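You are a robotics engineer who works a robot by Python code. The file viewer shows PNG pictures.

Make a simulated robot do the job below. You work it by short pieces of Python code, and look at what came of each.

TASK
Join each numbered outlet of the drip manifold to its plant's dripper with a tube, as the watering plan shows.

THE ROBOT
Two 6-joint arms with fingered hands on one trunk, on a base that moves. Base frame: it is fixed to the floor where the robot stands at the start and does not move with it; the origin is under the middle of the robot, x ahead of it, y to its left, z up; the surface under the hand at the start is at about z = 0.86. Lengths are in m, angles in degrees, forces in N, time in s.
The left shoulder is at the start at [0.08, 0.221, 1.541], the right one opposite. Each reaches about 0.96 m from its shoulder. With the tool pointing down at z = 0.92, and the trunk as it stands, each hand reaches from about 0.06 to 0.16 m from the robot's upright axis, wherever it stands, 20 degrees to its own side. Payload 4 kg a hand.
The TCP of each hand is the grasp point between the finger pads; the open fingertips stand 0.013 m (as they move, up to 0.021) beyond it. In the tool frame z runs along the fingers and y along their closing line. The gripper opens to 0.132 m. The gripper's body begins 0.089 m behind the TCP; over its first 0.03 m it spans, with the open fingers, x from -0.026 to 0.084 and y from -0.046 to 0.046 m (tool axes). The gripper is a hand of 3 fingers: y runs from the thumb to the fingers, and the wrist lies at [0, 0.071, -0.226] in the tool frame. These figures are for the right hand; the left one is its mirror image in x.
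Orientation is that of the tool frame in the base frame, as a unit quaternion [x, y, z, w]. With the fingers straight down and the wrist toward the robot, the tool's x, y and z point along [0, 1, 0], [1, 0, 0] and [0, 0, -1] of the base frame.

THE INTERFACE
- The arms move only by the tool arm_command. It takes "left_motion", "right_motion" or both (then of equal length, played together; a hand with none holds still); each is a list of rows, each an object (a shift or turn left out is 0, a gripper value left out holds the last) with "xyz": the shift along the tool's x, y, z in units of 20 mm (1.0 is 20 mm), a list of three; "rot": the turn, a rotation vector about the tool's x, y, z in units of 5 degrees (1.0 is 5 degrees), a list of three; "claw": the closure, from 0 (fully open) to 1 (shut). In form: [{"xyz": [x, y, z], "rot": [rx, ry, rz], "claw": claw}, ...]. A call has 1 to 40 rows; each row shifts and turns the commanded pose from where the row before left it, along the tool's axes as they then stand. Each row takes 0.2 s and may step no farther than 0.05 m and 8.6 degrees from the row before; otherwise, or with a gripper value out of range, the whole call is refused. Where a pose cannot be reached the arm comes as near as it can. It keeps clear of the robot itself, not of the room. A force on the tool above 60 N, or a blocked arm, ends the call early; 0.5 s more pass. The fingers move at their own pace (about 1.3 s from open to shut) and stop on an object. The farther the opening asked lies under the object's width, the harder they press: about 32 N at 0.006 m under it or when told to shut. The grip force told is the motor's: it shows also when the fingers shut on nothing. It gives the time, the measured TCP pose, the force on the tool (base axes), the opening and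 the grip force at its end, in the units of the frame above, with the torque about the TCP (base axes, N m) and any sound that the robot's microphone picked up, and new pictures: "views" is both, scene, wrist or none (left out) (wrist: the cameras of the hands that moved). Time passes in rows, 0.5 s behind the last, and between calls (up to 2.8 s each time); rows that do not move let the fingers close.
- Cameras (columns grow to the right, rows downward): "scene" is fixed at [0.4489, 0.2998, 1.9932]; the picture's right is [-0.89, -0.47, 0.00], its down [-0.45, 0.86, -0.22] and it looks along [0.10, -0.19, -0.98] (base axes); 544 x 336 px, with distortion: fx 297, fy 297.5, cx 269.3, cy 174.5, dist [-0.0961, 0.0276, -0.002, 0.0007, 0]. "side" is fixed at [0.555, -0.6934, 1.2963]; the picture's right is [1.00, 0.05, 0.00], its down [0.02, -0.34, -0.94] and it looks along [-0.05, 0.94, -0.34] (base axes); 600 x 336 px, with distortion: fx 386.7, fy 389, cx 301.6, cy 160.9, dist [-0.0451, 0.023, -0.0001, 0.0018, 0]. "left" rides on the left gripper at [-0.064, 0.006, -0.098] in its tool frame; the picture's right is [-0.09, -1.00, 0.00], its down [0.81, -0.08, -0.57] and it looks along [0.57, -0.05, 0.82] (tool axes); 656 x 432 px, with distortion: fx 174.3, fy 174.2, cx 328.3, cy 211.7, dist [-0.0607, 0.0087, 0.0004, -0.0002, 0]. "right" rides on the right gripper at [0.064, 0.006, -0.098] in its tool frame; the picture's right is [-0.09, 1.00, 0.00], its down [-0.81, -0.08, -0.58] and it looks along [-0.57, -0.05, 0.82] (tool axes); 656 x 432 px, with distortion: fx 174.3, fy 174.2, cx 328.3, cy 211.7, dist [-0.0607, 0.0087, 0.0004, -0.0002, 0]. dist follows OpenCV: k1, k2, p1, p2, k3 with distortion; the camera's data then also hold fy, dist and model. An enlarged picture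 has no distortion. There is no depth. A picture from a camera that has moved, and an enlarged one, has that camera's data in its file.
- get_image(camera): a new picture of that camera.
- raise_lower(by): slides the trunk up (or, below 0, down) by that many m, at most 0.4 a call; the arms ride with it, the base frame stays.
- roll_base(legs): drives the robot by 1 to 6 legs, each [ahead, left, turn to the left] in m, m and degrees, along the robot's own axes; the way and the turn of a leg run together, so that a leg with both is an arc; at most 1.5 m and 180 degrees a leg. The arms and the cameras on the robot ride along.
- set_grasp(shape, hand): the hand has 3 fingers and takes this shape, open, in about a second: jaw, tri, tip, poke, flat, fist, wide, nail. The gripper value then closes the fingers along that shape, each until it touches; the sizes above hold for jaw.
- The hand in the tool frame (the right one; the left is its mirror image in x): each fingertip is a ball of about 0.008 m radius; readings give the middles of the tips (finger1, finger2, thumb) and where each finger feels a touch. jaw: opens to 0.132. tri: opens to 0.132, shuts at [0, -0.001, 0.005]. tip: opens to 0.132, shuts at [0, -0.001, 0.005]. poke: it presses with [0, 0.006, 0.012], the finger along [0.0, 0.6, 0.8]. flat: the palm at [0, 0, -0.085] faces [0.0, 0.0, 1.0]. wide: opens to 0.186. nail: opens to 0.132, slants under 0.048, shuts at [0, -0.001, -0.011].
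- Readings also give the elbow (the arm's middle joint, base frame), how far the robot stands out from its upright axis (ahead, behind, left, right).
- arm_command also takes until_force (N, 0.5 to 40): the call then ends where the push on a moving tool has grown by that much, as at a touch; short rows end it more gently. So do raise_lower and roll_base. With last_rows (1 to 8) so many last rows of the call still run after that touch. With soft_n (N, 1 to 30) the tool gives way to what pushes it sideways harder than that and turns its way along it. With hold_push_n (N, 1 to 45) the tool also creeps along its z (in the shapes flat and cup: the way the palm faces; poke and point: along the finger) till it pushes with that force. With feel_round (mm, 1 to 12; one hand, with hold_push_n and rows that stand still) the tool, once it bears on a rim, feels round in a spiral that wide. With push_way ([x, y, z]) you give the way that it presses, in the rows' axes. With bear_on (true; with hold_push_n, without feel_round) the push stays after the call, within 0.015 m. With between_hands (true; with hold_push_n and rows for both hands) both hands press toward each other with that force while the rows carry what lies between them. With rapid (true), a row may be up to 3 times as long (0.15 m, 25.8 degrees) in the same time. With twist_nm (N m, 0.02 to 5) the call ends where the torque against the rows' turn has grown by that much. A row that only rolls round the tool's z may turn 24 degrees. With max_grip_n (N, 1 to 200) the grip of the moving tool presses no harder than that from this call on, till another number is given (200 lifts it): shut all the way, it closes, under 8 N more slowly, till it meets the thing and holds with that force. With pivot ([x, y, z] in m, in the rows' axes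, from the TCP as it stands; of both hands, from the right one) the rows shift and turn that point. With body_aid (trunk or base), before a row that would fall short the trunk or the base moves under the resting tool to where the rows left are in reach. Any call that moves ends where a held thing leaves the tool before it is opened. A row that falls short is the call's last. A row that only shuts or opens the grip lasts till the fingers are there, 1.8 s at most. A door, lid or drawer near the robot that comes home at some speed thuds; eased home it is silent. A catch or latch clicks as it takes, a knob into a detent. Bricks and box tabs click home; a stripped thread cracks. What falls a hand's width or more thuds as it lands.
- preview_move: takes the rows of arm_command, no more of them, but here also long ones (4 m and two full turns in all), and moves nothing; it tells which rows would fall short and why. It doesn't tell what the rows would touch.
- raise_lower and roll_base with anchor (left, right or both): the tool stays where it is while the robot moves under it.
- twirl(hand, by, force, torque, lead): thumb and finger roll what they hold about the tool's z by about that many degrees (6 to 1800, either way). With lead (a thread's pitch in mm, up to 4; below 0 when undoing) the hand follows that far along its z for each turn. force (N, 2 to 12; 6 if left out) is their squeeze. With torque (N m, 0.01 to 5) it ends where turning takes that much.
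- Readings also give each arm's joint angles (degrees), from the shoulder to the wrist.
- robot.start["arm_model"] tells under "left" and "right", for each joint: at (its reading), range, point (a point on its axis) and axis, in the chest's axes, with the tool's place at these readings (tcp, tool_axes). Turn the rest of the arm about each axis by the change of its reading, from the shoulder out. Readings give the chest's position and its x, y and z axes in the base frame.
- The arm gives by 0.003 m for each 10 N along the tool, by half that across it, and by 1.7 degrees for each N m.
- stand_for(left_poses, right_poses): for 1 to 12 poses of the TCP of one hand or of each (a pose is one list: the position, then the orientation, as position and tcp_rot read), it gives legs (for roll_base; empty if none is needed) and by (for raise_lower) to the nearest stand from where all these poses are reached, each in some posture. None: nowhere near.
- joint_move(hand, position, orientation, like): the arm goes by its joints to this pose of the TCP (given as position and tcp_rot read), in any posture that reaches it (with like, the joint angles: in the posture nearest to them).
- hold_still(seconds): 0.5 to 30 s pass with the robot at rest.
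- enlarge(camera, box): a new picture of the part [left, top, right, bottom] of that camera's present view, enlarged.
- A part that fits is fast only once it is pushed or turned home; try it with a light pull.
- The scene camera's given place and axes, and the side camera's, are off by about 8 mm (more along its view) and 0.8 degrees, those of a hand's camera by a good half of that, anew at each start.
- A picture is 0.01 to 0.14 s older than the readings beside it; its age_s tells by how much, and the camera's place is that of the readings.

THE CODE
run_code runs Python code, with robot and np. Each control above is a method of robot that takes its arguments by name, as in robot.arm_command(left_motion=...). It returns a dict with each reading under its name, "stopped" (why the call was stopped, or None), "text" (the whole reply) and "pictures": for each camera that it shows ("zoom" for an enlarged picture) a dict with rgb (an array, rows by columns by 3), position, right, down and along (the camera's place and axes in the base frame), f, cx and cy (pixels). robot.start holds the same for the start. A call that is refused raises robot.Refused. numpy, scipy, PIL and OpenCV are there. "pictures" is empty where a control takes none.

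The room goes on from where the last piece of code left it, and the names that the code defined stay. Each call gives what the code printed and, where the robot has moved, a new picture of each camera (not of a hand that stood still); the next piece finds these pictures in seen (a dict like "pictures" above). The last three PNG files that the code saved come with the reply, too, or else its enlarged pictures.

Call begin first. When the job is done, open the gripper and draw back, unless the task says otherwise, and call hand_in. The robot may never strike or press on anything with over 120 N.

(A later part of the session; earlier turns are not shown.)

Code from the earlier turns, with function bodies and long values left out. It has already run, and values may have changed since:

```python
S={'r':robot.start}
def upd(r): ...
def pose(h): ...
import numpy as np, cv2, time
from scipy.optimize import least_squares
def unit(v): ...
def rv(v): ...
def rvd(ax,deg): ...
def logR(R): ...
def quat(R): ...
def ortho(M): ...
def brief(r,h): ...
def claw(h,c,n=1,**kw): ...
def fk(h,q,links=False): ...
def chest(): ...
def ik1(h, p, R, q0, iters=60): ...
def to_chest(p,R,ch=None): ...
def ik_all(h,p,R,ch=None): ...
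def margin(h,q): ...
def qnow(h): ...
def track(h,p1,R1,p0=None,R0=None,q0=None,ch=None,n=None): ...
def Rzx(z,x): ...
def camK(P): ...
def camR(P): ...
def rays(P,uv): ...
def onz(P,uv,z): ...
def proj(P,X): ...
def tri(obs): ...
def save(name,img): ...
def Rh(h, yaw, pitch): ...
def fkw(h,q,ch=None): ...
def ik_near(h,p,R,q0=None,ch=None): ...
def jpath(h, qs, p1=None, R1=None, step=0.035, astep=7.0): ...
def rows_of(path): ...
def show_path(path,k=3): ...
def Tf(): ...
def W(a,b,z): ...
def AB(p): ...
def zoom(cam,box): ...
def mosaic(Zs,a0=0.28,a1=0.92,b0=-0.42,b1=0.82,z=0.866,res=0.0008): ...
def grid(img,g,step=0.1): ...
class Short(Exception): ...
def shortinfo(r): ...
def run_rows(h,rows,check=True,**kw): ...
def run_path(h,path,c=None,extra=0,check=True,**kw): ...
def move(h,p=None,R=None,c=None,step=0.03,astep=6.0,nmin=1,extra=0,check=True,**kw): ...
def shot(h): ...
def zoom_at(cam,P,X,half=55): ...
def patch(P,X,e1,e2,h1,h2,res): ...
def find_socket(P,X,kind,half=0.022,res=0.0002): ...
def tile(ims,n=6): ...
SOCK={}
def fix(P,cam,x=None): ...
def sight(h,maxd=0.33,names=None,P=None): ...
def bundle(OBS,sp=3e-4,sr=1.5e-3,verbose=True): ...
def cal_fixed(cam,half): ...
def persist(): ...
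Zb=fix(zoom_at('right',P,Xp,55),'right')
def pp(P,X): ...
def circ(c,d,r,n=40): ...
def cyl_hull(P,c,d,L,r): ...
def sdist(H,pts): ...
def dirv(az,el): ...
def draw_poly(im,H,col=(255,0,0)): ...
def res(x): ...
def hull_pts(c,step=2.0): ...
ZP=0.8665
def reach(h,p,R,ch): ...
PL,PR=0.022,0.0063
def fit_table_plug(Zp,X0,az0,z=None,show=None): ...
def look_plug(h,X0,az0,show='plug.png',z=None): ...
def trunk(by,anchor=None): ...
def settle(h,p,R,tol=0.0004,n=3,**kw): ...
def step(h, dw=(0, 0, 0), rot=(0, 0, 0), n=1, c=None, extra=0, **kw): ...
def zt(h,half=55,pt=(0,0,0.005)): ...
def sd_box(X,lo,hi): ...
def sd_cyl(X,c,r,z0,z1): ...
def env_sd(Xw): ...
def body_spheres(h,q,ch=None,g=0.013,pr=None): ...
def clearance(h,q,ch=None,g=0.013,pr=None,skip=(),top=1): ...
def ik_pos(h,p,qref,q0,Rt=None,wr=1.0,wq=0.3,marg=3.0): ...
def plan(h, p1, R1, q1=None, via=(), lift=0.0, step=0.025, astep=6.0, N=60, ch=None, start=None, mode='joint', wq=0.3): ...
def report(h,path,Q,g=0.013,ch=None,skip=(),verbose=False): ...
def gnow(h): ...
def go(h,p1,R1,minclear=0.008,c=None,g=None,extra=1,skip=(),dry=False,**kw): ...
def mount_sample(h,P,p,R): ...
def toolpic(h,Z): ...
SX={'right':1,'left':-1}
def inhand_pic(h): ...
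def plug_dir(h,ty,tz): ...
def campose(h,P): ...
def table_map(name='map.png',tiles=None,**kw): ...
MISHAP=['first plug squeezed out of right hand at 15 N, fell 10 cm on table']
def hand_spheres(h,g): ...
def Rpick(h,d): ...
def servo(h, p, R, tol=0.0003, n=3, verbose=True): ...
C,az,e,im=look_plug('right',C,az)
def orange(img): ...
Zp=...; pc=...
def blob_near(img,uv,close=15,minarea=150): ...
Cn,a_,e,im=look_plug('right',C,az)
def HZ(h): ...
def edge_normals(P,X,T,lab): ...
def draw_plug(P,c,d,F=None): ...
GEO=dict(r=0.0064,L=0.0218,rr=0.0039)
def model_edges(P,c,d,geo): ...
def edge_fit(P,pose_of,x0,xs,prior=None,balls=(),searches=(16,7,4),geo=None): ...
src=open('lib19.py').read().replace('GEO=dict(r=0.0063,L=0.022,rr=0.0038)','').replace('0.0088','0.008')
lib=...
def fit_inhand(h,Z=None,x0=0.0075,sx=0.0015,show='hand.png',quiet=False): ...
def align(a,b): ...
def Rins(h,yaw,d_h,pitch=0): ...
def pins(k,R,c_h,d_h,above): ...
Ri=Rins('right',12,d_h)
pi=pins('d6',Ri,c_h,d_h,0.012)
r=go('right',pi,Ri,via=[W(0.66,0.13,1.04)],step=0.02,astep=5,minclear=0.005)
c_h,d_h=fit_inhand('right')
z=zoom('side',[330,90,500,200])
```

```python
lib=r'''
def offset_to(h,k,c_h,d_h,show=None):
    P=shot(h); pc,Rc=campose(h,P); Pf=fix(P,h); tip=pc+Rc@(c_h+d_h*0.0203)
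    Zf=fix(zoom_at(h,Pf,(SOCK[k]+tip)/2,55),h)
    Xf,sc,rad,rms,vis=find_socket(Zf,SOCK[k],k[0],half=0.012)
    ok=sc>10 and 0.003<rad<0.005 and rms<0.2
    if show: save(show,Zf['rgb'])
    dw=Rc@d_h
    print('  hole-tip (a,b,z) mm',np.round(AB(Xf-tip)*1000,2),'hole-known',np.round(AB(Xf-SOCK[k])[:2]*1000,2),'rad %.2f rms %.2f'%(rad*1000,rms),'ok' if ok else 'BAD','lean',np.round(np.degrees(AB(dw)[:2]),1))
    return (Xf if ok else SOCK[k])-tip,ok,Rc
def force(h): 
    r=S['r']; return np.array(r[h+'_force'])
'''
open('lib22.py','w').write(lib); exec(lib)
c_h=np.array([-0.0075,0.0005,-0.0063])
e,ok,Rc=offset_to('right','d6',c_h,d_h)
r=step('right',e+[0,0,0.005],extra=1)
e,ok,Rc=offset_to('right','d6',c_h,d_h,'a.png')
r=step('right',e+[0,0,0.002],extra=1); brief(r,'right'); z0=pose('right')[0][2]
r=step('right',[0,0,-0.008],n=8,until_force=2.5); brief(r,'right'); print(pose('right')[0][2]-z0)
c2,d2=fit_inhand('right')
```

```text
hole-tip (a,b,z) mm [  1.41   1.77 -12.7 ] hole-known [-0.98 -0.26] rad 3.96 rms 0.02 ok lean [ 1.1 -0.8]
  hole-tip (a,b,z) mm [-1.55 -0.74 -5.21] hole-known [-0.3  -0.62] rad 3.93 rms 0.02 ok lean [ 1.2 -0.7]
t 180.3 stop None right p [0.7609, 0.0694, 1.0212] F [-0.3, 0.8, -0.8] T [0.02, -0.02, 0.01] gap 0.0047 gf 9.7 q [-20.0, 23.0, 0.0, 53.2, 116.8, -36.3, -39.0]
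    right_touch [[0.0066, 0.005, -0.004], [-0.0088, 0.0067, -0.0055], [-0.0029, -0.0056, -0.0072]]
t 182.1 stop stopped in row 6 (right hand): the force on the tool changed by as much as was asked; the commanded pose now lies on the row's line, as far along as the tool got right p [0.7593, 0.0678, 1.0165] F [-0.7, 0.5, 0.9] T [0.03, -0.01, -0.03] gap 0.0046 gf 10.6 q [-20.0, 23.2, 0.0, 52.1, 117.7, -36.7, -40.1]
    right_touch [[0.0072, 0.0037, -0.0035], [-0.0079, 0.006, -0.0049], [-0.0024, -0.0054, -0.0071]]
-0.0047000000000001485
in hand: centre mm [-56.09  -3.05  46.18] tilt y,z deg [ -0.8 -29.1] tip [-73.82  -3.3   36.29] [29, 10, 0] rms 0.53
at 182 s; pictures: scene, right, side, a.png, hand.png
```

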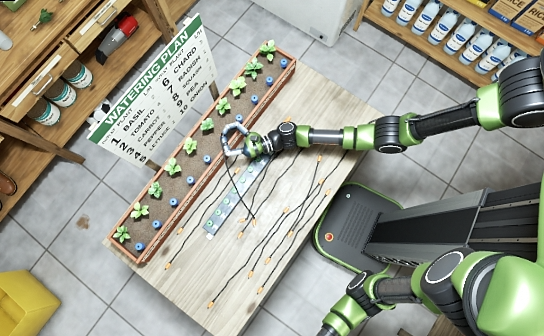

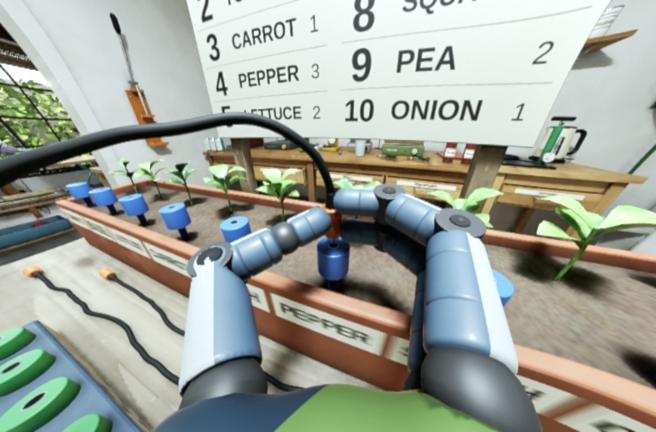

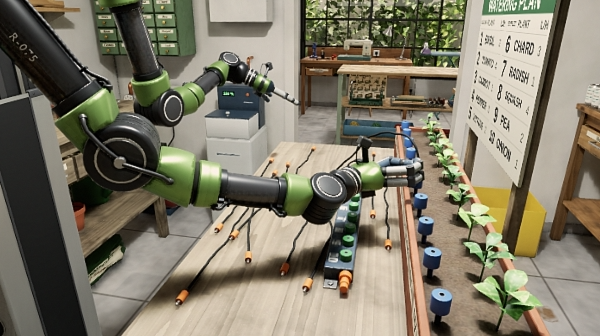

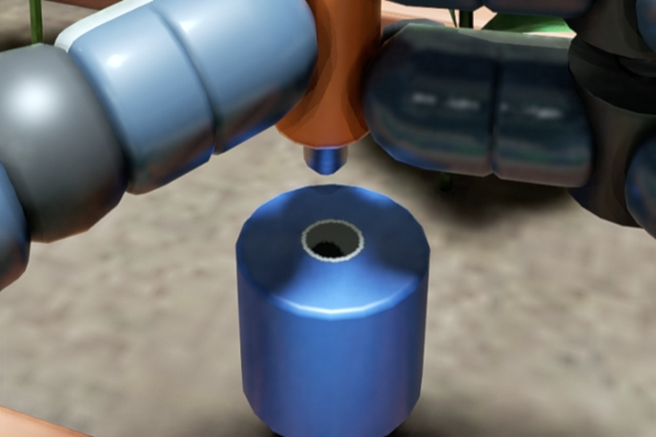

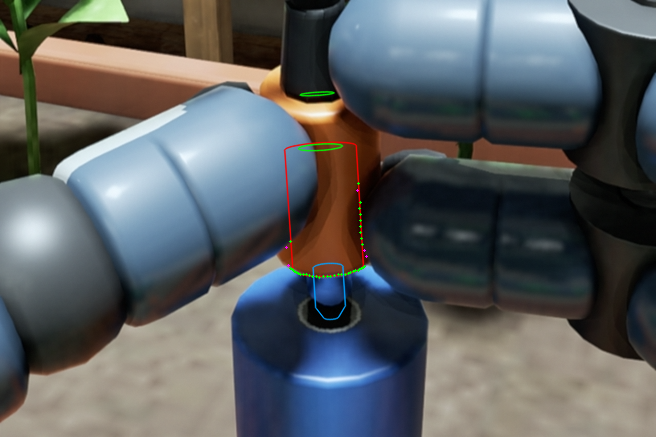

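```python
Rn=pose('right')[1]; zh=unit(np.r_[Rn[:2,2],0])
r=step('right',[0,0,0.0015]); r=step('right',-zh*0.0023); z0=pose('right')[0][2]
r=step('right',[0,0,-0.013],n=13,until_force=4); brief(r,'right'); print(pose('right')[0][2]-z0)
Z=inhand_pic('right'); save('a.png',Z['rgb'])
```

```text
t 187.0 stop stopped in row 12 (right hand): the held thing left the tool; the commanded pose is now the measured one right p [0.7559, 0.0679, 1.0094] F [-0.4, -0.5, 1.4] T [-0.02, 0.03, 0.02] gap 0.0 gf 10.1 q [-20.1, 23.2, 0.0, 50.8, 119.4, -37.2, -42.2]
-0.00969999999999982
at 187 s; pictures: scene, right, side, a.png
```

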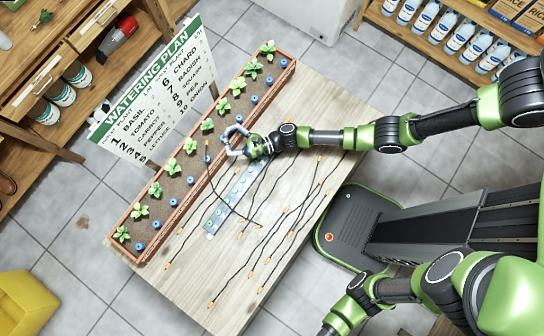

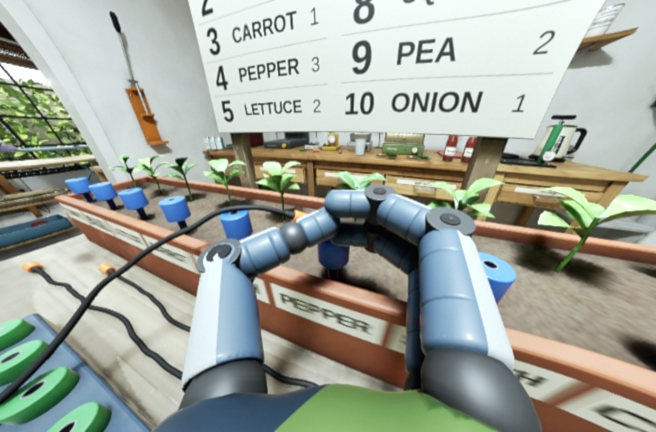

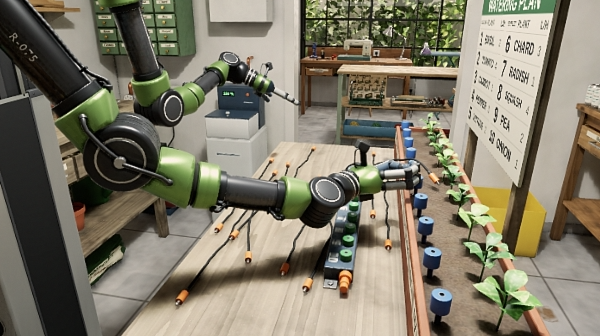

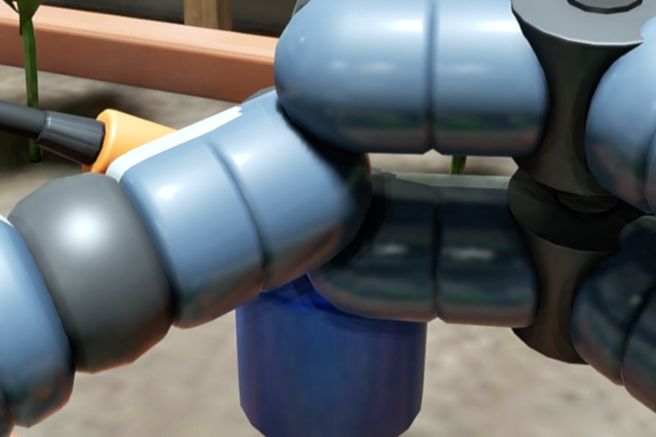

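```python
MISHAP.append('second plug slipped out of right hand at pepper dripper, fell ~7 cm into planter soil')
r=step('right',[0,0,0.03],n=3,c=0.8)
r=go('right',W(0.62,0.03,1.08),Rh('right',20,25)); brief(r,'right')
z=zoom('side',[330,110,520,230]); save('b.png',z['rgb'])
img,g,Zs=table_map(a0=0.28,a1=0.92,b0=-0.3,b1=0.72)
```

```text
rows 11 start (0.0276, 'd7', 'mj') min (0.0294, 'd7', 'mj') at 1 end (0.1194, 'd8', 'dj') margin 33 q [ -4   1 114  58 -72  52]
t 193.8 stop None right p [0.6178, -0.0547, 1.0786] F [0.5, -0.1, 0.1] T [0.03, 0.0, -0.02] gap 0.0263 gf 0.0 q [-4.4, 0.6, 0.0, 114.0, 57.9, -71.4, 52.0]
at 194 s; pictures: scene, right, side, b.png, map.png
```

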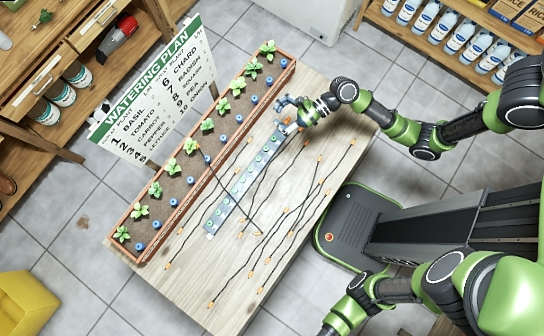

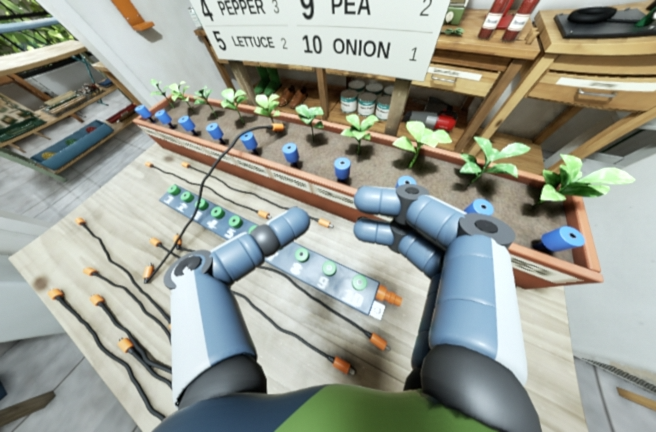

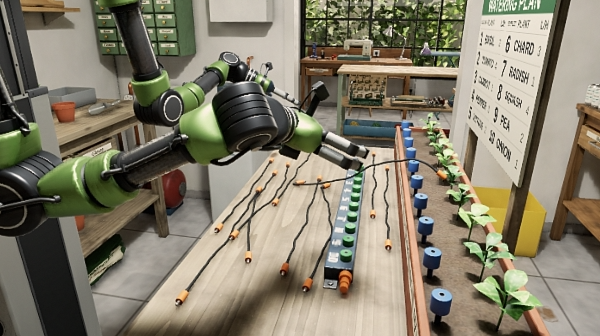

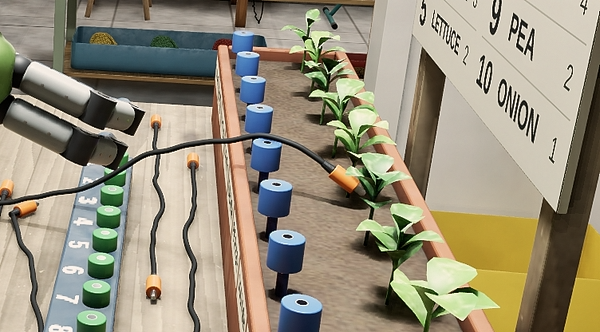

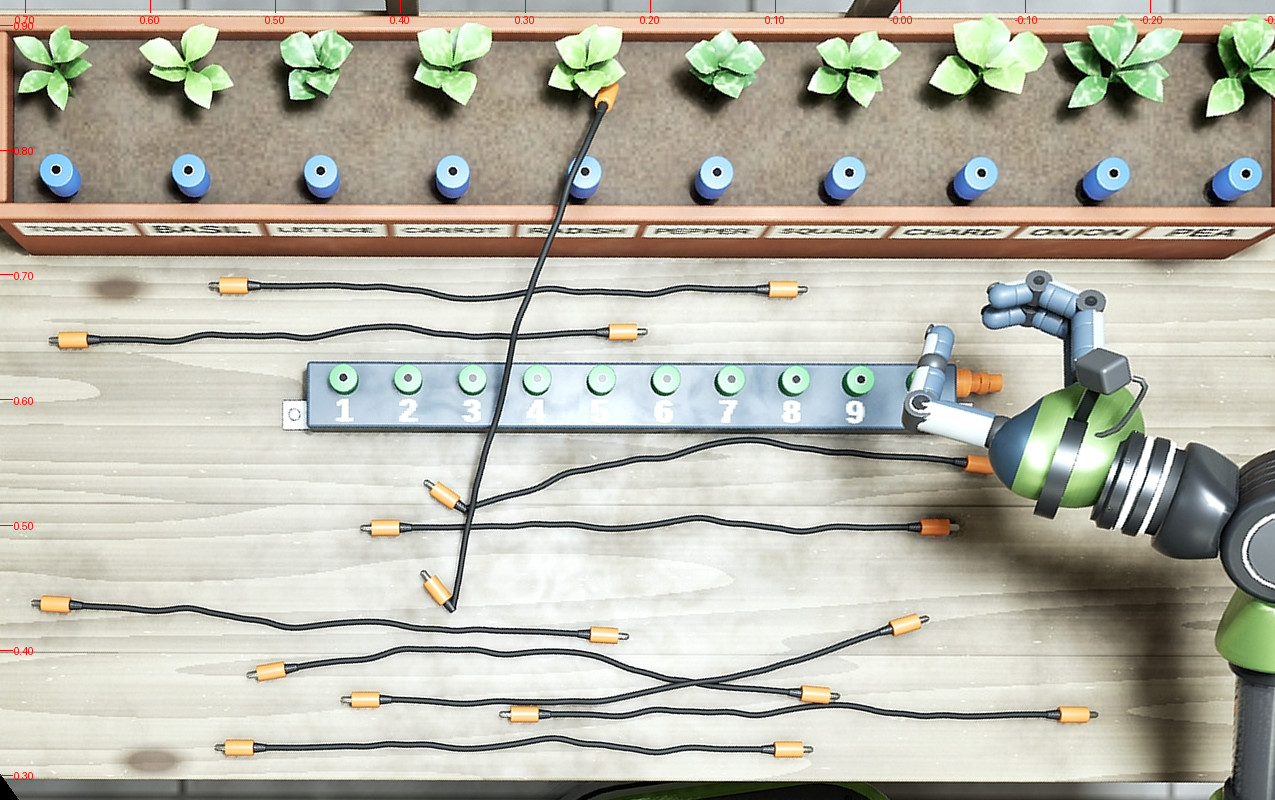

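```python
r=trunk(0.12,'right')
Xe=W(0.585,-0.03,0.88); ZZ=[]
for p,R in ((W(0.55,-0.10,0.96),Rh('right',30,45)),(W(0.54,0.01,0.93),Rh('right',-20,45))):
    r=go('right',p,R); P=fix(shot('right'),'right'); ZZ.append(fix(zoom_at('right',P,Xe,75),'right'))
save('a.png',ZZ[0]['rgb']);save('b.png',ZZ[1]['rgb'])
```

```text
rows 9 start (0.1189, 'd8', 'dj') min (0.0892, 'table', 'dj') at 9 end (0.0892, 'table', 'dj') margin 23 q [ 16  -3  88  57 -92  26]
rows 12 start (0.0896, 'table', 'dj') min (0.0473, 'manifold', 'tip') at 12 end (0.0473, 'manifold', 'tip') margin 27 q [-27  -8  88   6 -23 116]
at 202 s; pictures: scene, right, left, side, a.png, b.png
```

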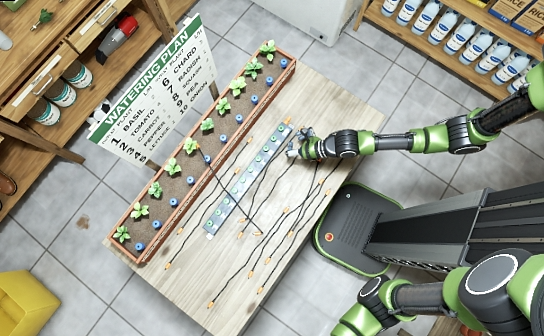

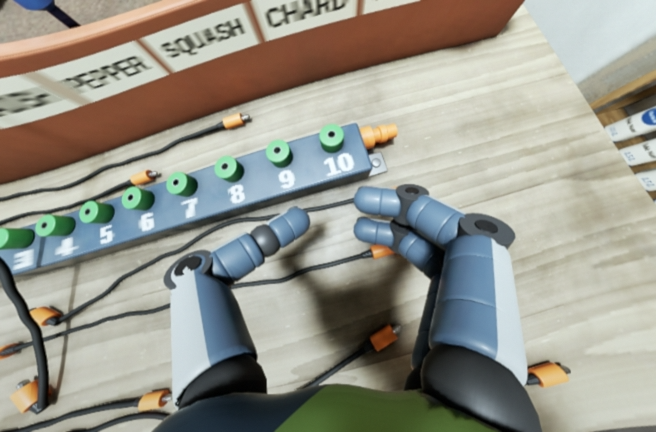

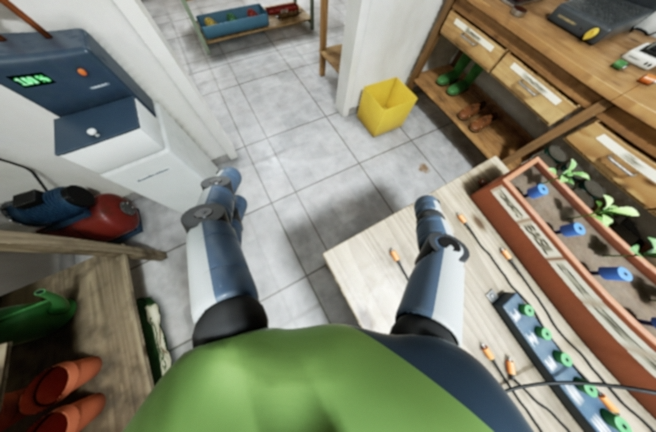

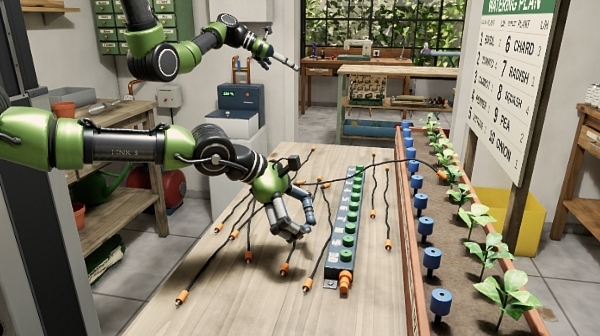

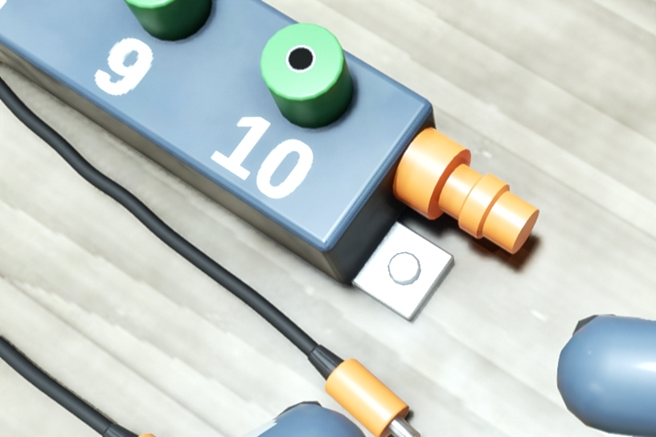

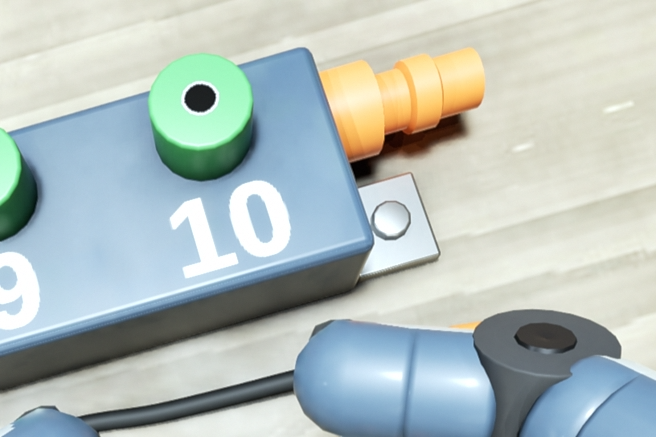

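```python
for nm,u0,u1 in (('hole10',(301,59),(200,98)),('digit 1 foot',(216,158),(183,270)),('front top corner',(327,251),(373,245)),('back top corner',(433,104),(307,48)),('bottom corner',(345,284),(360,285)),('bracket',(413,319),(438,256))):
    print(nm,AB(tri([(ZZ[0],u0),(ZZ[1],u1)])))
for zt_ in (0.888,0.890,0.892):
    print(zt_,AB(onz(ZZ[1],[(373,247),(200,299),(5,353)],zt_))[:,0],AB(onz(ZZ[0],[(325,253),(160,147),(5,44)],zt_))[:,0])
print(AB(onz(ZZ[1],[(350,290),(200,334),(5,390)],0.8605))[:,0])
```

```text
hole10 [ 0.6097 -0.0079  0.9056]
digit 1 foot [0.5801 0.0046 0.8908]
front top corner [ 0.5748 -0.0368  0.8891]
back top corner [ 0.6248 -0.037   0.8896]
bottom corner [ 0.5739 -0.0374  0.8664]
bracket [ 0.5769 -0.0596  0.8623]
0.888 [0.5739 0.5735 0.574 ] [0.575  0.5749 0.5756]
0.89 [0.5732 0.5728 0.5732] [0.5746 0.5744 0.5752]
0.892 [0.5725 0.5721 0.5725] [0.5742 0.574  0.5748]
[0.5742 0.574  0.574 ]
at 202 s; pictures: none, as the robot has not moved
```

```python
lib=r'''
def edge_pt(b): return W(0.5742+0.0027*(b+0.007),b,0.890)
def Redge(h,sgn,phi=45):
    A,B=Tf(); B=unit(B+0.0027*A); return Rzx(A*np.sin(np.radians(phi))-np.array([0,0,np.cos(np.radians(phi))]),-sgn*B*SX[h])
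ZG={'jaw':0.0074,'nail':-0.0077}
def look_plug(h,X0,az0,show='plug.png',z=None):
    z=ZP if z is None else z
    P=shot(h); pc,Rc=campose(h,P); Zp=fix(zoom_at(h,fix(P,h),X0,55),h); C,az,e,im=fit_table_plug(Zp,X0,az0,z,None)
    F=edge_fit(Zp,lambda x:(np.r_[x[:2],z],dirv(x[2],0)),np.r_[C[:2],az],[1e-3,1e-3,.03],searches=(8,5,3))
    q=0
    if F is not None and sum(F['n'])>40: C=np.r_[F['x'][:2],z]; az=F['x'][2]; q=sum(F['n'])
    if show: save(show,draw_plug(Zp,C,dirv(az,0),F))
    return C,az,q,(pc,Rc)
def fit_fixed(h,Z,x=None,z=None,show=None,init=None):
    # plug pose in the hand with either its x or its z known
    c0=np.array([-0.0075*SX[h] if x is None else x,0,HZ(h) if z is None else z]); balls=[(np.array(t),0.008) for t in S['r'][h+'_fingertips']]
    c=blob_near(Z['rgb'],pp(Z,c0)[0],close=5,minarea=300)
    if c is None: raise Short('no plug in hand')
    pts=hull_pts(c,4.0); best=None; fr=2 if z is None else 0; sc=np.array([1e-3,1e-3,.03,.03])
    def po(v):
        cc=c0.copy(); cc[1]=v[0]; cc[fr]=v[1]; return cc,plug_dir(h,v[2],v[3])
    for tz in ((0,-0.15,0.15) if z is None else (0,)):
        s=least_squares(lambda v:np.r_[sdist(cyl_hull(Z,*po(np.r_[v,tz]),PL,PR),pts)/np.sqrt(len(pts)/25),v[2]/0.2],[0,c0[fr],0],x_scale=sc[:3],loss='soft_l1',max_nfev=12)
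        F=edge_fit(Z,po,np.r_[s.x,tz],sc,prior=lambda v:np.array([v[2]/0.2,v[3]/(0.3 if z is None else 0.01)]),balls=balls,searches=(20,9,4))
        if F is None: continue
        F['score']=sum(F['n'])+F['n'][2]-5*F['rms']
        if best is None or F['score']>best['score']: best=F
        if F['n'][0]>=22 and F['n'][2]>=12: break
    F=best; cc,d=po(F['x']); im=draw_plug(Z,cc,d,F)
    if show: save(show,im)
    print('  in hand: c',np.round(cc*1000,2),'tilt y,z',np.round(np.degrees(np.arctan(F['x'][2:4])),1),'z at f1,th,f2',np.round([1000*(cc[2]+d[2]*(t*SX[h]-cc[0])/d[0]) for t in (0.012,0,-0.012)],1),F['n'],'rms %.2f'%F['rms'])
    return cc,d,im
def hover_plug(h,C,az,x0=0.0075,up=0.017,**kw):
    d=dirv(az,0); sh=S['r'][h+'_shape']; zg=ZP+ZG[sh]; pg=C-d*x0
    return go(h,np.r_[pg[:2],zg+up],Rpick(h,d),**kw)
def align_plug(h,C,az,x0=0.0075,up=0.004):
    sh=S['r'][h+'_shape']; zg=ZP+ZG[sh]
    for k,u in enumerate((None,up)):
        C,az,q,(pc,Rc)=look_plug(h,C,az); d=dirv(az,0); pg=C-d*x0; e=np.r_[pg[:2],zg+up]-pc; w=np.degrees(logR(Rpick(h,d)@Rc.T))
        print('  plug',np.round(AB(C),4),'az %.1f'%np.degrees(az),'q',q,'corr',np.round(e*1000,1),np.round(w,1))
        if k==0 and np.linalg.norm(e[:2])>0.004: step(h,np.r_[e[:2],0],w); step(h,[0,0,e[2]],extra=1)
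        else: step(h,e if k==0 else np.r_[e[:2],0],w,extra=1)
    return C,az
'''
open('lib23.py','w').write(lib); exec(lib)
r=step('right',[0,0,0.02]); upd(robot.set_grasp(shape='jaw',hand='right')); r=claw('right',0.78,max_grip_n=5)
r=trunk(0.02,'right'); print(r['trunk travel left (down, up)'])
C=W(0.498,-0.028,ZP); az=np.radians(-98)
r=hover_plug('right',C,az,via=[W(0.498,-0.02,0.915)],minclear=0.012); brief(r,'right')
C,az=align_plug('right',C,az)
```

```text
[-0.836, 0.004]
rows 25 start (0.0468, 'manifold', 'tip') min (0.0159, 'table', 'tip') at 25 end (0.0159, 'table', 'tip') margin 4 q [ -14   22   52   15 -111   23]
t 212.6 stop None right p [0.4896, -0.0907, 0.891] F [0.2, 0.2, -0.2] T [-0.01, 0.0, 0.04] gap 0.0298 gf 0.1 q [-13.9, 21.1, 0.0, 53.7, 15.2, -111.7, 22.7]
  plug [ 0.4979 -0.0279  0.8665] az -97.9 q 90 corr [  1.9   3.3 -14.7] [-0.2  0.2  0.2]
  plug [ 0.4975 -0.0261  0.8665] az -97.9 q 90 corr [ 0.7 -0.1 -0.5] [ 0.2 -0.3  0.2]
at 214 s; pictures: scene, right, left, side, plug.png
```

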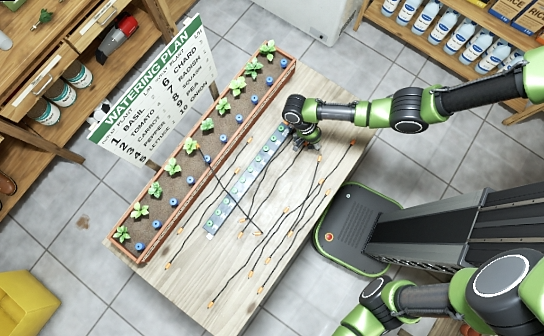

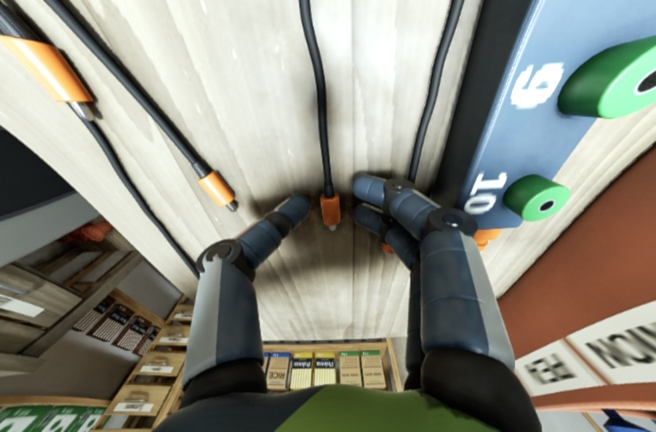

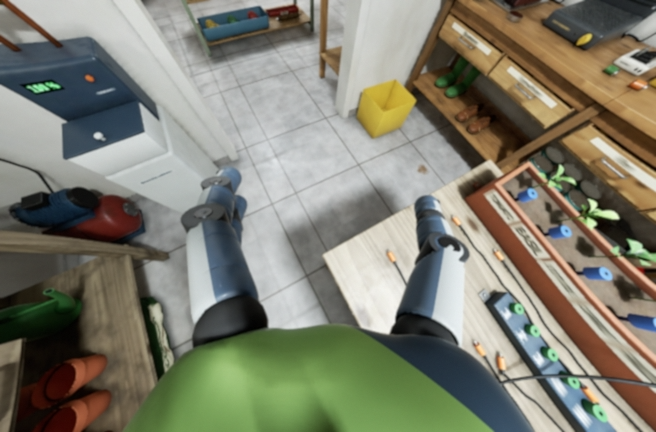

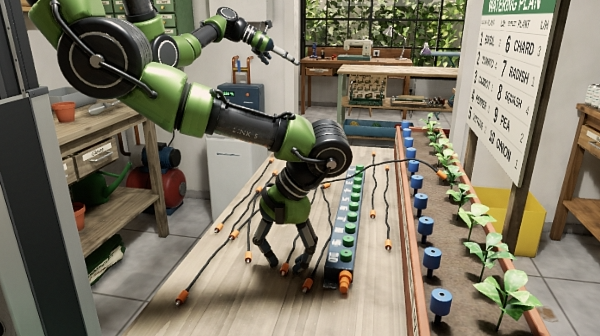

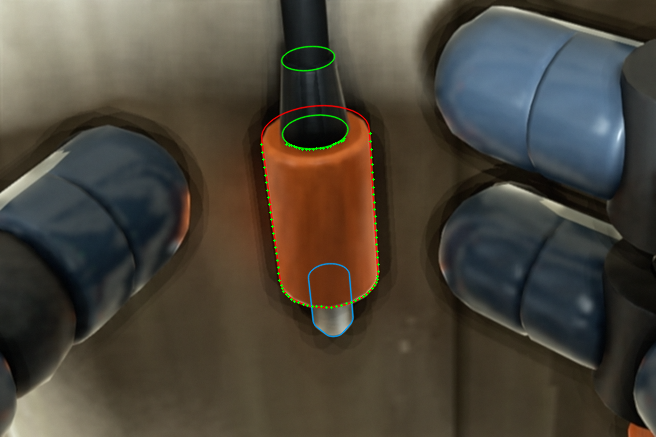

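```python
lib=r'''
HELD={}
def pinch(h,x0=0.0075,grip=5):
    sh=S['r'][h+'_shape']
    r=step(h,[0,0,-0.009],n=9,until_force=2.5)
    if not r['stopped']: print('no touch?',force(h))
    c,d,im0=fit_fixed(h,inhand_pic(h),z=ZG[sh]); R=pose(h)[1]; e=np.array([c[0]+x0*SX[h],c[1],0])
    if abs(e[0])>0.0006 or abs(e[1])>0.001:
        step(h,[0,0,0.0012]); step(h,R@e); step(h,[0,0,-0.0012])
    r=upd(robot.arm_command(**{h+'_motion':[{'claw':1.0}]*8},max_grip_n=grip,hold_push_n=1.5))
    if r[h+'_finger_force']<grip*0.7: r=upd(robot.arm_command(**{h+'_motion':[{'claw':1.0}]*5},max_grip_n=grip))
    brief(r,h); c,d,im=fit_fixed(h,inhand_pic(h),z=ZG[sh]); HELD[h]=(c,d)
    return im
def edge_pose(h,b,sgn,c,stand,phi=45):
    R=Redge(h,sgn,phi); return edge_pt(b)-R[:,2]*(0.0064+stand)-R@c,R
'''
open('lib24.py','w').write(lib); exec(lib)
ims=[pinch('right')]
c,d=HELD['right']
pe,Re=edge_pose('right',0.02,-1,c,0.004)
r=go('right',pe,Re,via=[pose('right')[0]+[0.002,0.002,0.018],pe-Re[:,2]*0.015],minclear=0.001,step=0.012,astep=5); brief(r,'right')
c,d,im=fit_fixed('right',inhand_pic('right'),x=c[0]); ims.append(im)
pc,Rc=campose('right',shot('right')); e=0.6*(pe-pc)+0.4*(pe-pose('right')[0]); print(e*1000)
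r=step('right',e)
r=claw('right',1.0,n=2,max_grip_n=3)
for i in range(3):
    r=step('right',Re[:,2]*(0.004 if i==0 else 0.0015),n=3,extra=2); brief(r,'right')
    c,d,im=fit_fixed('right',inhand_pic('right'),x=c[0]); ims.append(im)
save('a.png',tile([i[:,130:530] for i in ims],5))
```

```text
in hand: c [-8.25 -1.54  7.4 ] tilt y,z [-0.3  0.6] z at f1,th,f2 [7.2 7.3 7.4] [29, 40, 21] rms 0.35
t 220.7 stop None right p [0.4912, -0.0864, 0.8753] F [-0.3, 0.1, 1.4] T [-0.01, 0.0, 0.03] gap 0.0074 gf 5.1 q [-14.4, 23.6, 0.0, 46.6, 14.6, -107.3, 21.5]
    right_touch [[0.0104, 0.004, 0.0069], [-0.0109, 0.0075, 0.008], [0.0009, -0.0049, 0.0056]]
  in hand: c [-6.85  0.24  7.4 ] tilt y,z [-3.1  1.1] z at f1,th,f2 [7.1 7.3 7.5] [26, 15, 21] rms 0.42
rows 10 start (0.0003, 'table', 'tip') min (0.0055, 'manifold', 'tip') at 10 end (0.0055, 'manifold', 'tip') margin 7 q [-26   7  72  -3 -75  35]
Traceback (most recent call last):
  File "code53", line 22, in <module>
    r=go('right',pe,Re,via=[pose('right')[0]+[0.002,0.002,0.018],pe-Re[:,2]*0.015],minclear=0.001,step=0.012,astep=5); brief(r,'right')
Short: STOPPED stopped in row 4 (right hand): the held thing left the tool; the commanded pose is now the measured one
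at 222 s; pictures: scene, right, side, 500_zoom.png, 506_zoom.png
```

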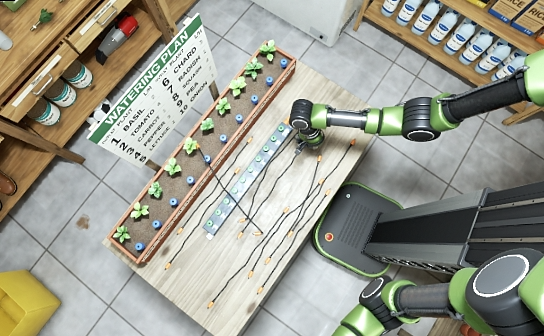

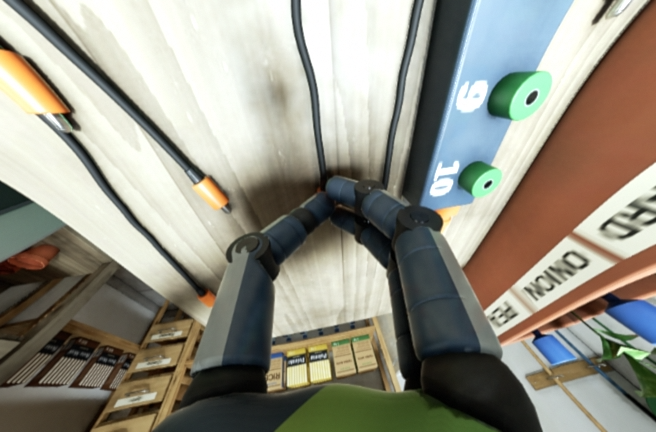

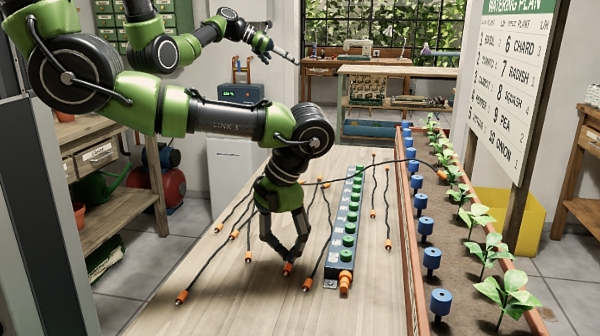

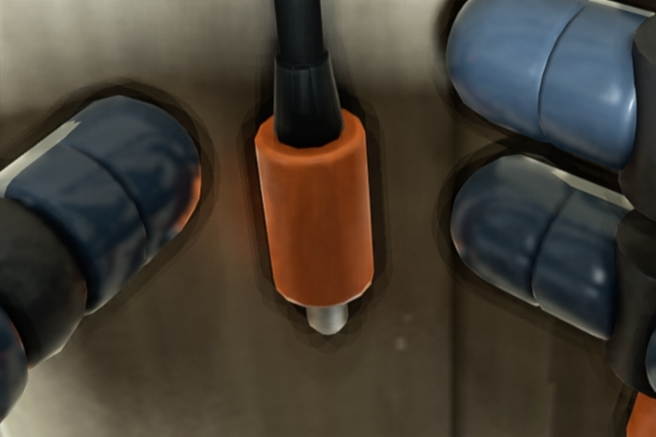

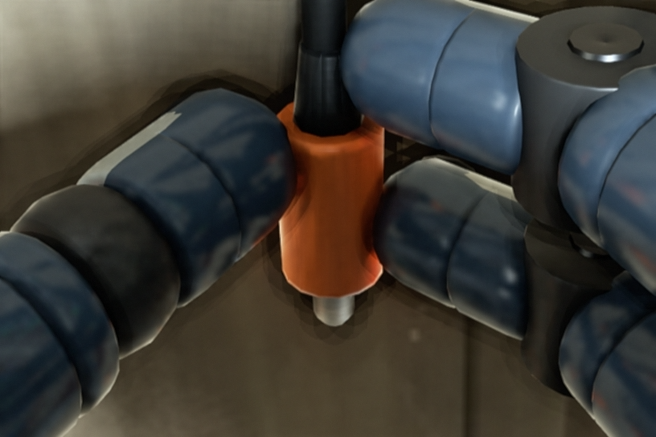

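```python
MISHAP.append('third: jaw pinch lost plug ~2 cm over table')
p,R=pose('right')
r=go('right',W(0.48,-0.03,0.945),Rh('right',40,70)); upd(robot.set_grasp(shape='nail',hand='right')); r=claw('right',0.8,max_grip_n=5)
C,az,q,_=look_plug('right',C,az); print(AB(C),np.degrees(az),q)
r=hover_plug('right',C,az,via=[np.r_[C[:2],0.90]],minclear=0.012); brief(r,'right')
C,az=align_plug('right',C,az)
```

```text
rows 9 start (0.0181, 'table', 'tip') min (0.024, 'table', 'tip') at 1 end (0.0662, 'table', 'tip') margin 8 q [ -3   0  89  43 -99  48]
[ 0.5037 -0.0263  0.8665] -97.31214926612634 90
rows 9 start (0.0776, 'manifold', 'dj') min (0.0089, 'manifold', 'dj') at 8 end (0.009, 'manifold', 'dj') margin 7 q [ -14   25   44   14 -107   21]
Traceback (most recent call last):
  File "code54", line 6, in <module>
    r=hover_plug('right',C,az,via=[np.r_[C[:2],0.90]],minclear=0.012); brief(r,'right')
Short: clearance
at 228 s; pictures: scene, right, side, plug.png
```

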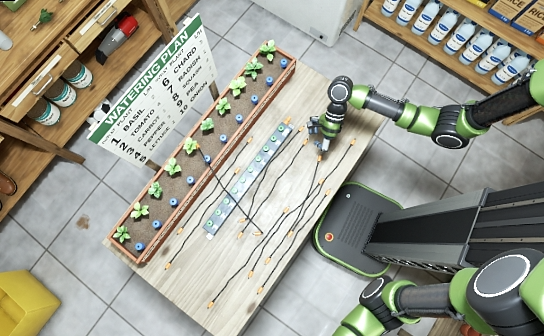

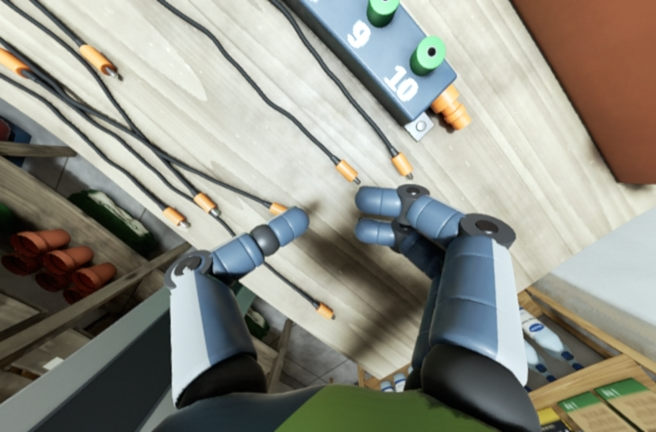

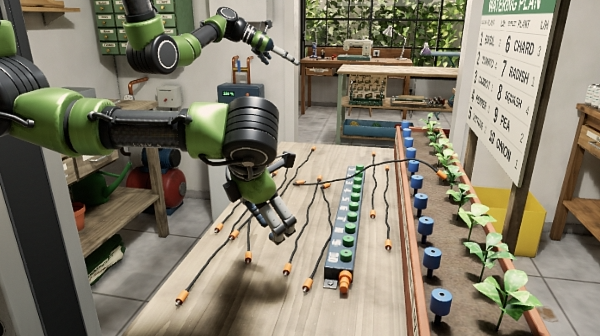

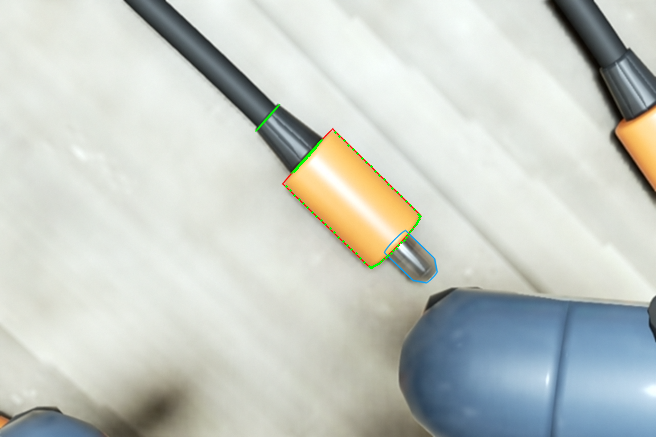

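```python
src=open('lib11.py').read(); src=src[src.index('def env_sd'):src.index('def hand_spheres')].replace('[0.571,-0.036,0.8],[0.623,0.472,0.893]','[0.574,-0.037,0.8],[0.626,0.473,0.890]')
open('lib25.py','w').write(src); exec(src)
r=go('right',W(0.43,-0.03,0.91),Rh('right',50,70))
C,az,q,_=look_plug('right',W(0.421,-0.006,ZP),np.radians(-81)); print(AB(C),np.degrees(az),q)
r=hover_plug('right',C,az,via=[np.r_[C[:2],0.895]],minclear=0.012); brief(r,'right')
C,az=align_plug('right',C,az)
```

```text
rows 3 start (0.0815, 'manifold', 'dj') min (0.0462, 'table', 'tip') at 3 end (0.0462, 'table', 'tip') margin 15 q [  -4   -4   86   40 -100   38]
[ 0.4197 -0.0033  0.8665] -81.34682858013832 69
rows 10 start (0.0456, 'table', 'tip') min (0.0168, 'table', 'tip') at 10 end (0.0168, 'table', 'tip') margin 1 q [ -24   13   63   11 -114   16]
t 231.4 stop None right p [0.4144, -0.0533, 0.8745] F [-0.2, 0.1, -0.2] T [-0.02, 0.01, 0.0] gap 0.0265 gf 0.1 q [-23.6, 12.4, 0.0, 63.1, 10.7, -114.2, 16.2]
  plug [ 0.4192 -0.0041  0.8665] az -81.4 q 90 corr [  0.6  -0.4 -12.9] [ 0.2 -0.2  0.2]
  plug [ 0.4209 -0.004   0.8665] az -81.5 q 89 corr [0.6 0.9 0.4] [-0.   0.1 -0.4]
at 233 s; pictures: scene, right, side, plug.png
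```

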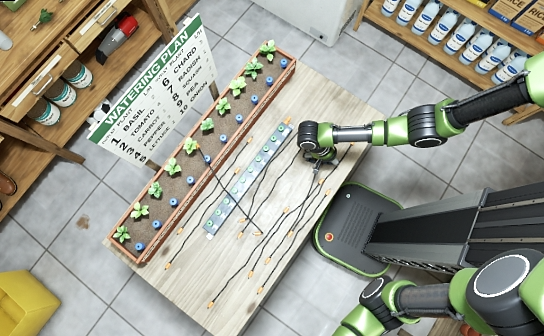

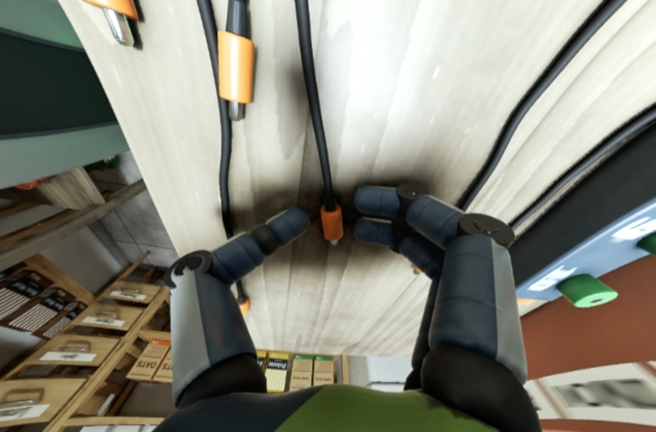

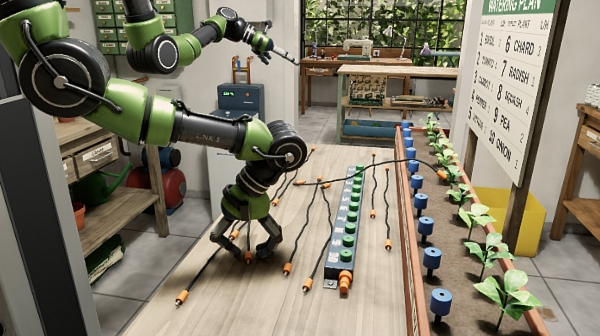

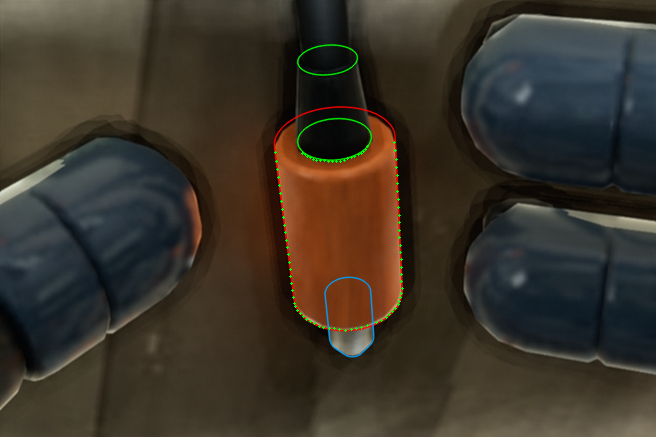

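```python
src=open('lib24.py').read().replace('hold_push_n=1.5','hold_push_n=3').replace("[{'claw':1.0}]*8","[{'claw':1.0}]*9"); open('lib24.py','w').write(src); exec(src)
ims=[pinch('right')]
c,d=HELD['right']
r=step('right',[0,0,0.012],n=3); brief(r,'right')
pe,Re=edge_pose('right',0.0,-1,c,0.004)
r=go('right',pe,Re,via=[pose('right')[0]+[0.01,0.0,0.012],pe-Re[:,2]*0.02],minclear=0.001,step=0.015,astep=5); brief(r,'right')
c,d,im=fit_fixed('right',inhand_pic('right'),x=c[0]); ims.append(im)
pe,Re=edge_pose('right',0.0,-1,c,0.004)
pc,Rc=campose('right',shot('right')); e=0.6*(pe-pc)+0.4*(pe-pose('right')[0]); print(e*1000)
r=step('right',e)
r=claw('right',1.0,n=2,max_grip_n=3)
for i in range(3):
    r=step('right',Re[:,2]*(0.004 if i==0 else 0.0015),n=3,extra=2); brief(r,'right')
    c,d,im=fit_fixed('right',inhand_pic('right'),x=c[0]); ims.append(im)
save('a.png',tile([i[:,130:530] for i in ims],5))
```

```text
in hand: c [-7.49 -1.13 -7.7 ] tilt y,z [0.1 1. ] z at f1,th,f2 [-8.  -7.8 -7.6] [29, 40, 21] rms 0.45
t 239.5 stop None right p [0.4155, -0.0541, 0.8584] F [0.6, -1.1, 2.8] T [-0.02, 0.02, -0.02] gap 0.0063 gf 4.7 q [-23.7, 13.7, 0.0, 58.4, 10.4, -110.5, 15.5]
    right_touch [[0.0104, 0.0023, -0.0092], [-0.0104, 0.0043, -0.009], [0.0, -0.006, -0.0103]]
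  in hand: c [-8.04 -1.13 -7.7 ] tilt y,z [-3.8  0.1] z at f1,th,f2 [-7.7 -7.7 -7.7] [25, 12, 21] rms 0.49
t 240.5 stop None right p [0.4146, -0.0535, 0.8697] F [-0.3, 0.6, -0.6] T [0.0, 0.03, 0.04] gap 0.0059 gf 4.9 q [-23.7, 12.7, 0.0, 61.8, 10.6, -112.8, 16.0]
    right_touch [[0.011, 0.0018, -0.0092], [-0.0114, 0.0047, -0.0077], [-0.0003, -0.0071, -0.0102]]
rows 12 start (0.0107, 'table', 'tip') min (0.0079, 'manifold', 'tip') at 12 end (0.0079, 'manifold', 'tip') margin 3 q [-23   8  70  -3 -73  32]
t 244.6 stop None right p [0.57, -0.0699, 0.8924] F [0.1, 0.4, 0.3] T [-0.01, -0.04, -0.02] gap 0.0058 gf 4.8 q [-23.4, 7.8, 0.0, 69.5, -2.6, -73.1, 32.5]
    right_touch [[0.0108, 0.0034, -0.0083], [-0.0113, 0.005, -0.0078], [0.0001, -0.0064, -0.0102]]
  in hand: c [-8.04 -1.13 -6.61] tilt y,z [-3.4  1.3] z at f1,th,f2 [-7.1 -6.8 -6.5] [27, 11, 20] rms 0.38
[-1.9448 -0.1258  0.3829]
t 246.8 stop None right p [0.5689, -0.0712, 0.8899] F [-0.3, 0.0, 0.8] T [-0.02, 0.02, -0.01] gap 0.0058 gf 3.0 q [-23.3, 7.9, 0.0, 68.9, -2.6, -72.6, 32.3]
    right_touch [[0.011, 0.0031, -0.0081], [-0.0112, 0.0055, -0.0073], [-0.0006, -0.0063, -0.0095]]
  in hand: c [-8.04 -1.3  -6.32] tilt y,z [-3.7  1.5] z at f1,th,f2 [-6.8 -6.5 -6.2] [27, 12, 18] rms 0.38
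t 247.9 stop None right p [0.5693, -0.0728, 0.8873] F [-3.1, 0.4, 1.9] T [0.0, 0.04, 0.01] gap 0.0057 gf 3.1 q [-23.2, 8.0, 0.0, 68.6, -2.6, -72.5, 32.3]
    right_touch [[0.0118, 0.003, -0.0087], [-0.0104, 0.0057, -0.0083], [0.0001, -0.0068, -0.0095]]
  in hand: c [-8.04 -1.47 -6.85] tilt y,z [-3.8  1.5] z at f1,th,f2 [-7.4 -7.1 -6.7] [28, 13, 19] rms 0.38
t 249.4 stop None right p [0.5697, -0.0729, 0.8872] F [-4.4, 0.4, 2.2] T [0.0, 0.01, 0.01] gap 0.0061 gf 2.7 q [-23.2, 8.2, 0.0, 68.3, -2.6, -72.4, 32.2]
    right_touch [[0.0104, 0.0012, -0.0094], [-0.0109, 0.0037, -0.0077], [0.0, -0.0076, -0.01]]
  in hand: c [-8.04 -1.72 -7.17] tilt y,z [-3.8  1.5] z at f1,th,f2 [-7.7 -7.4 -7.1] [25, 12, 19] rms 0.37
at 249 s; pictures: scene, right, side, a.png
```

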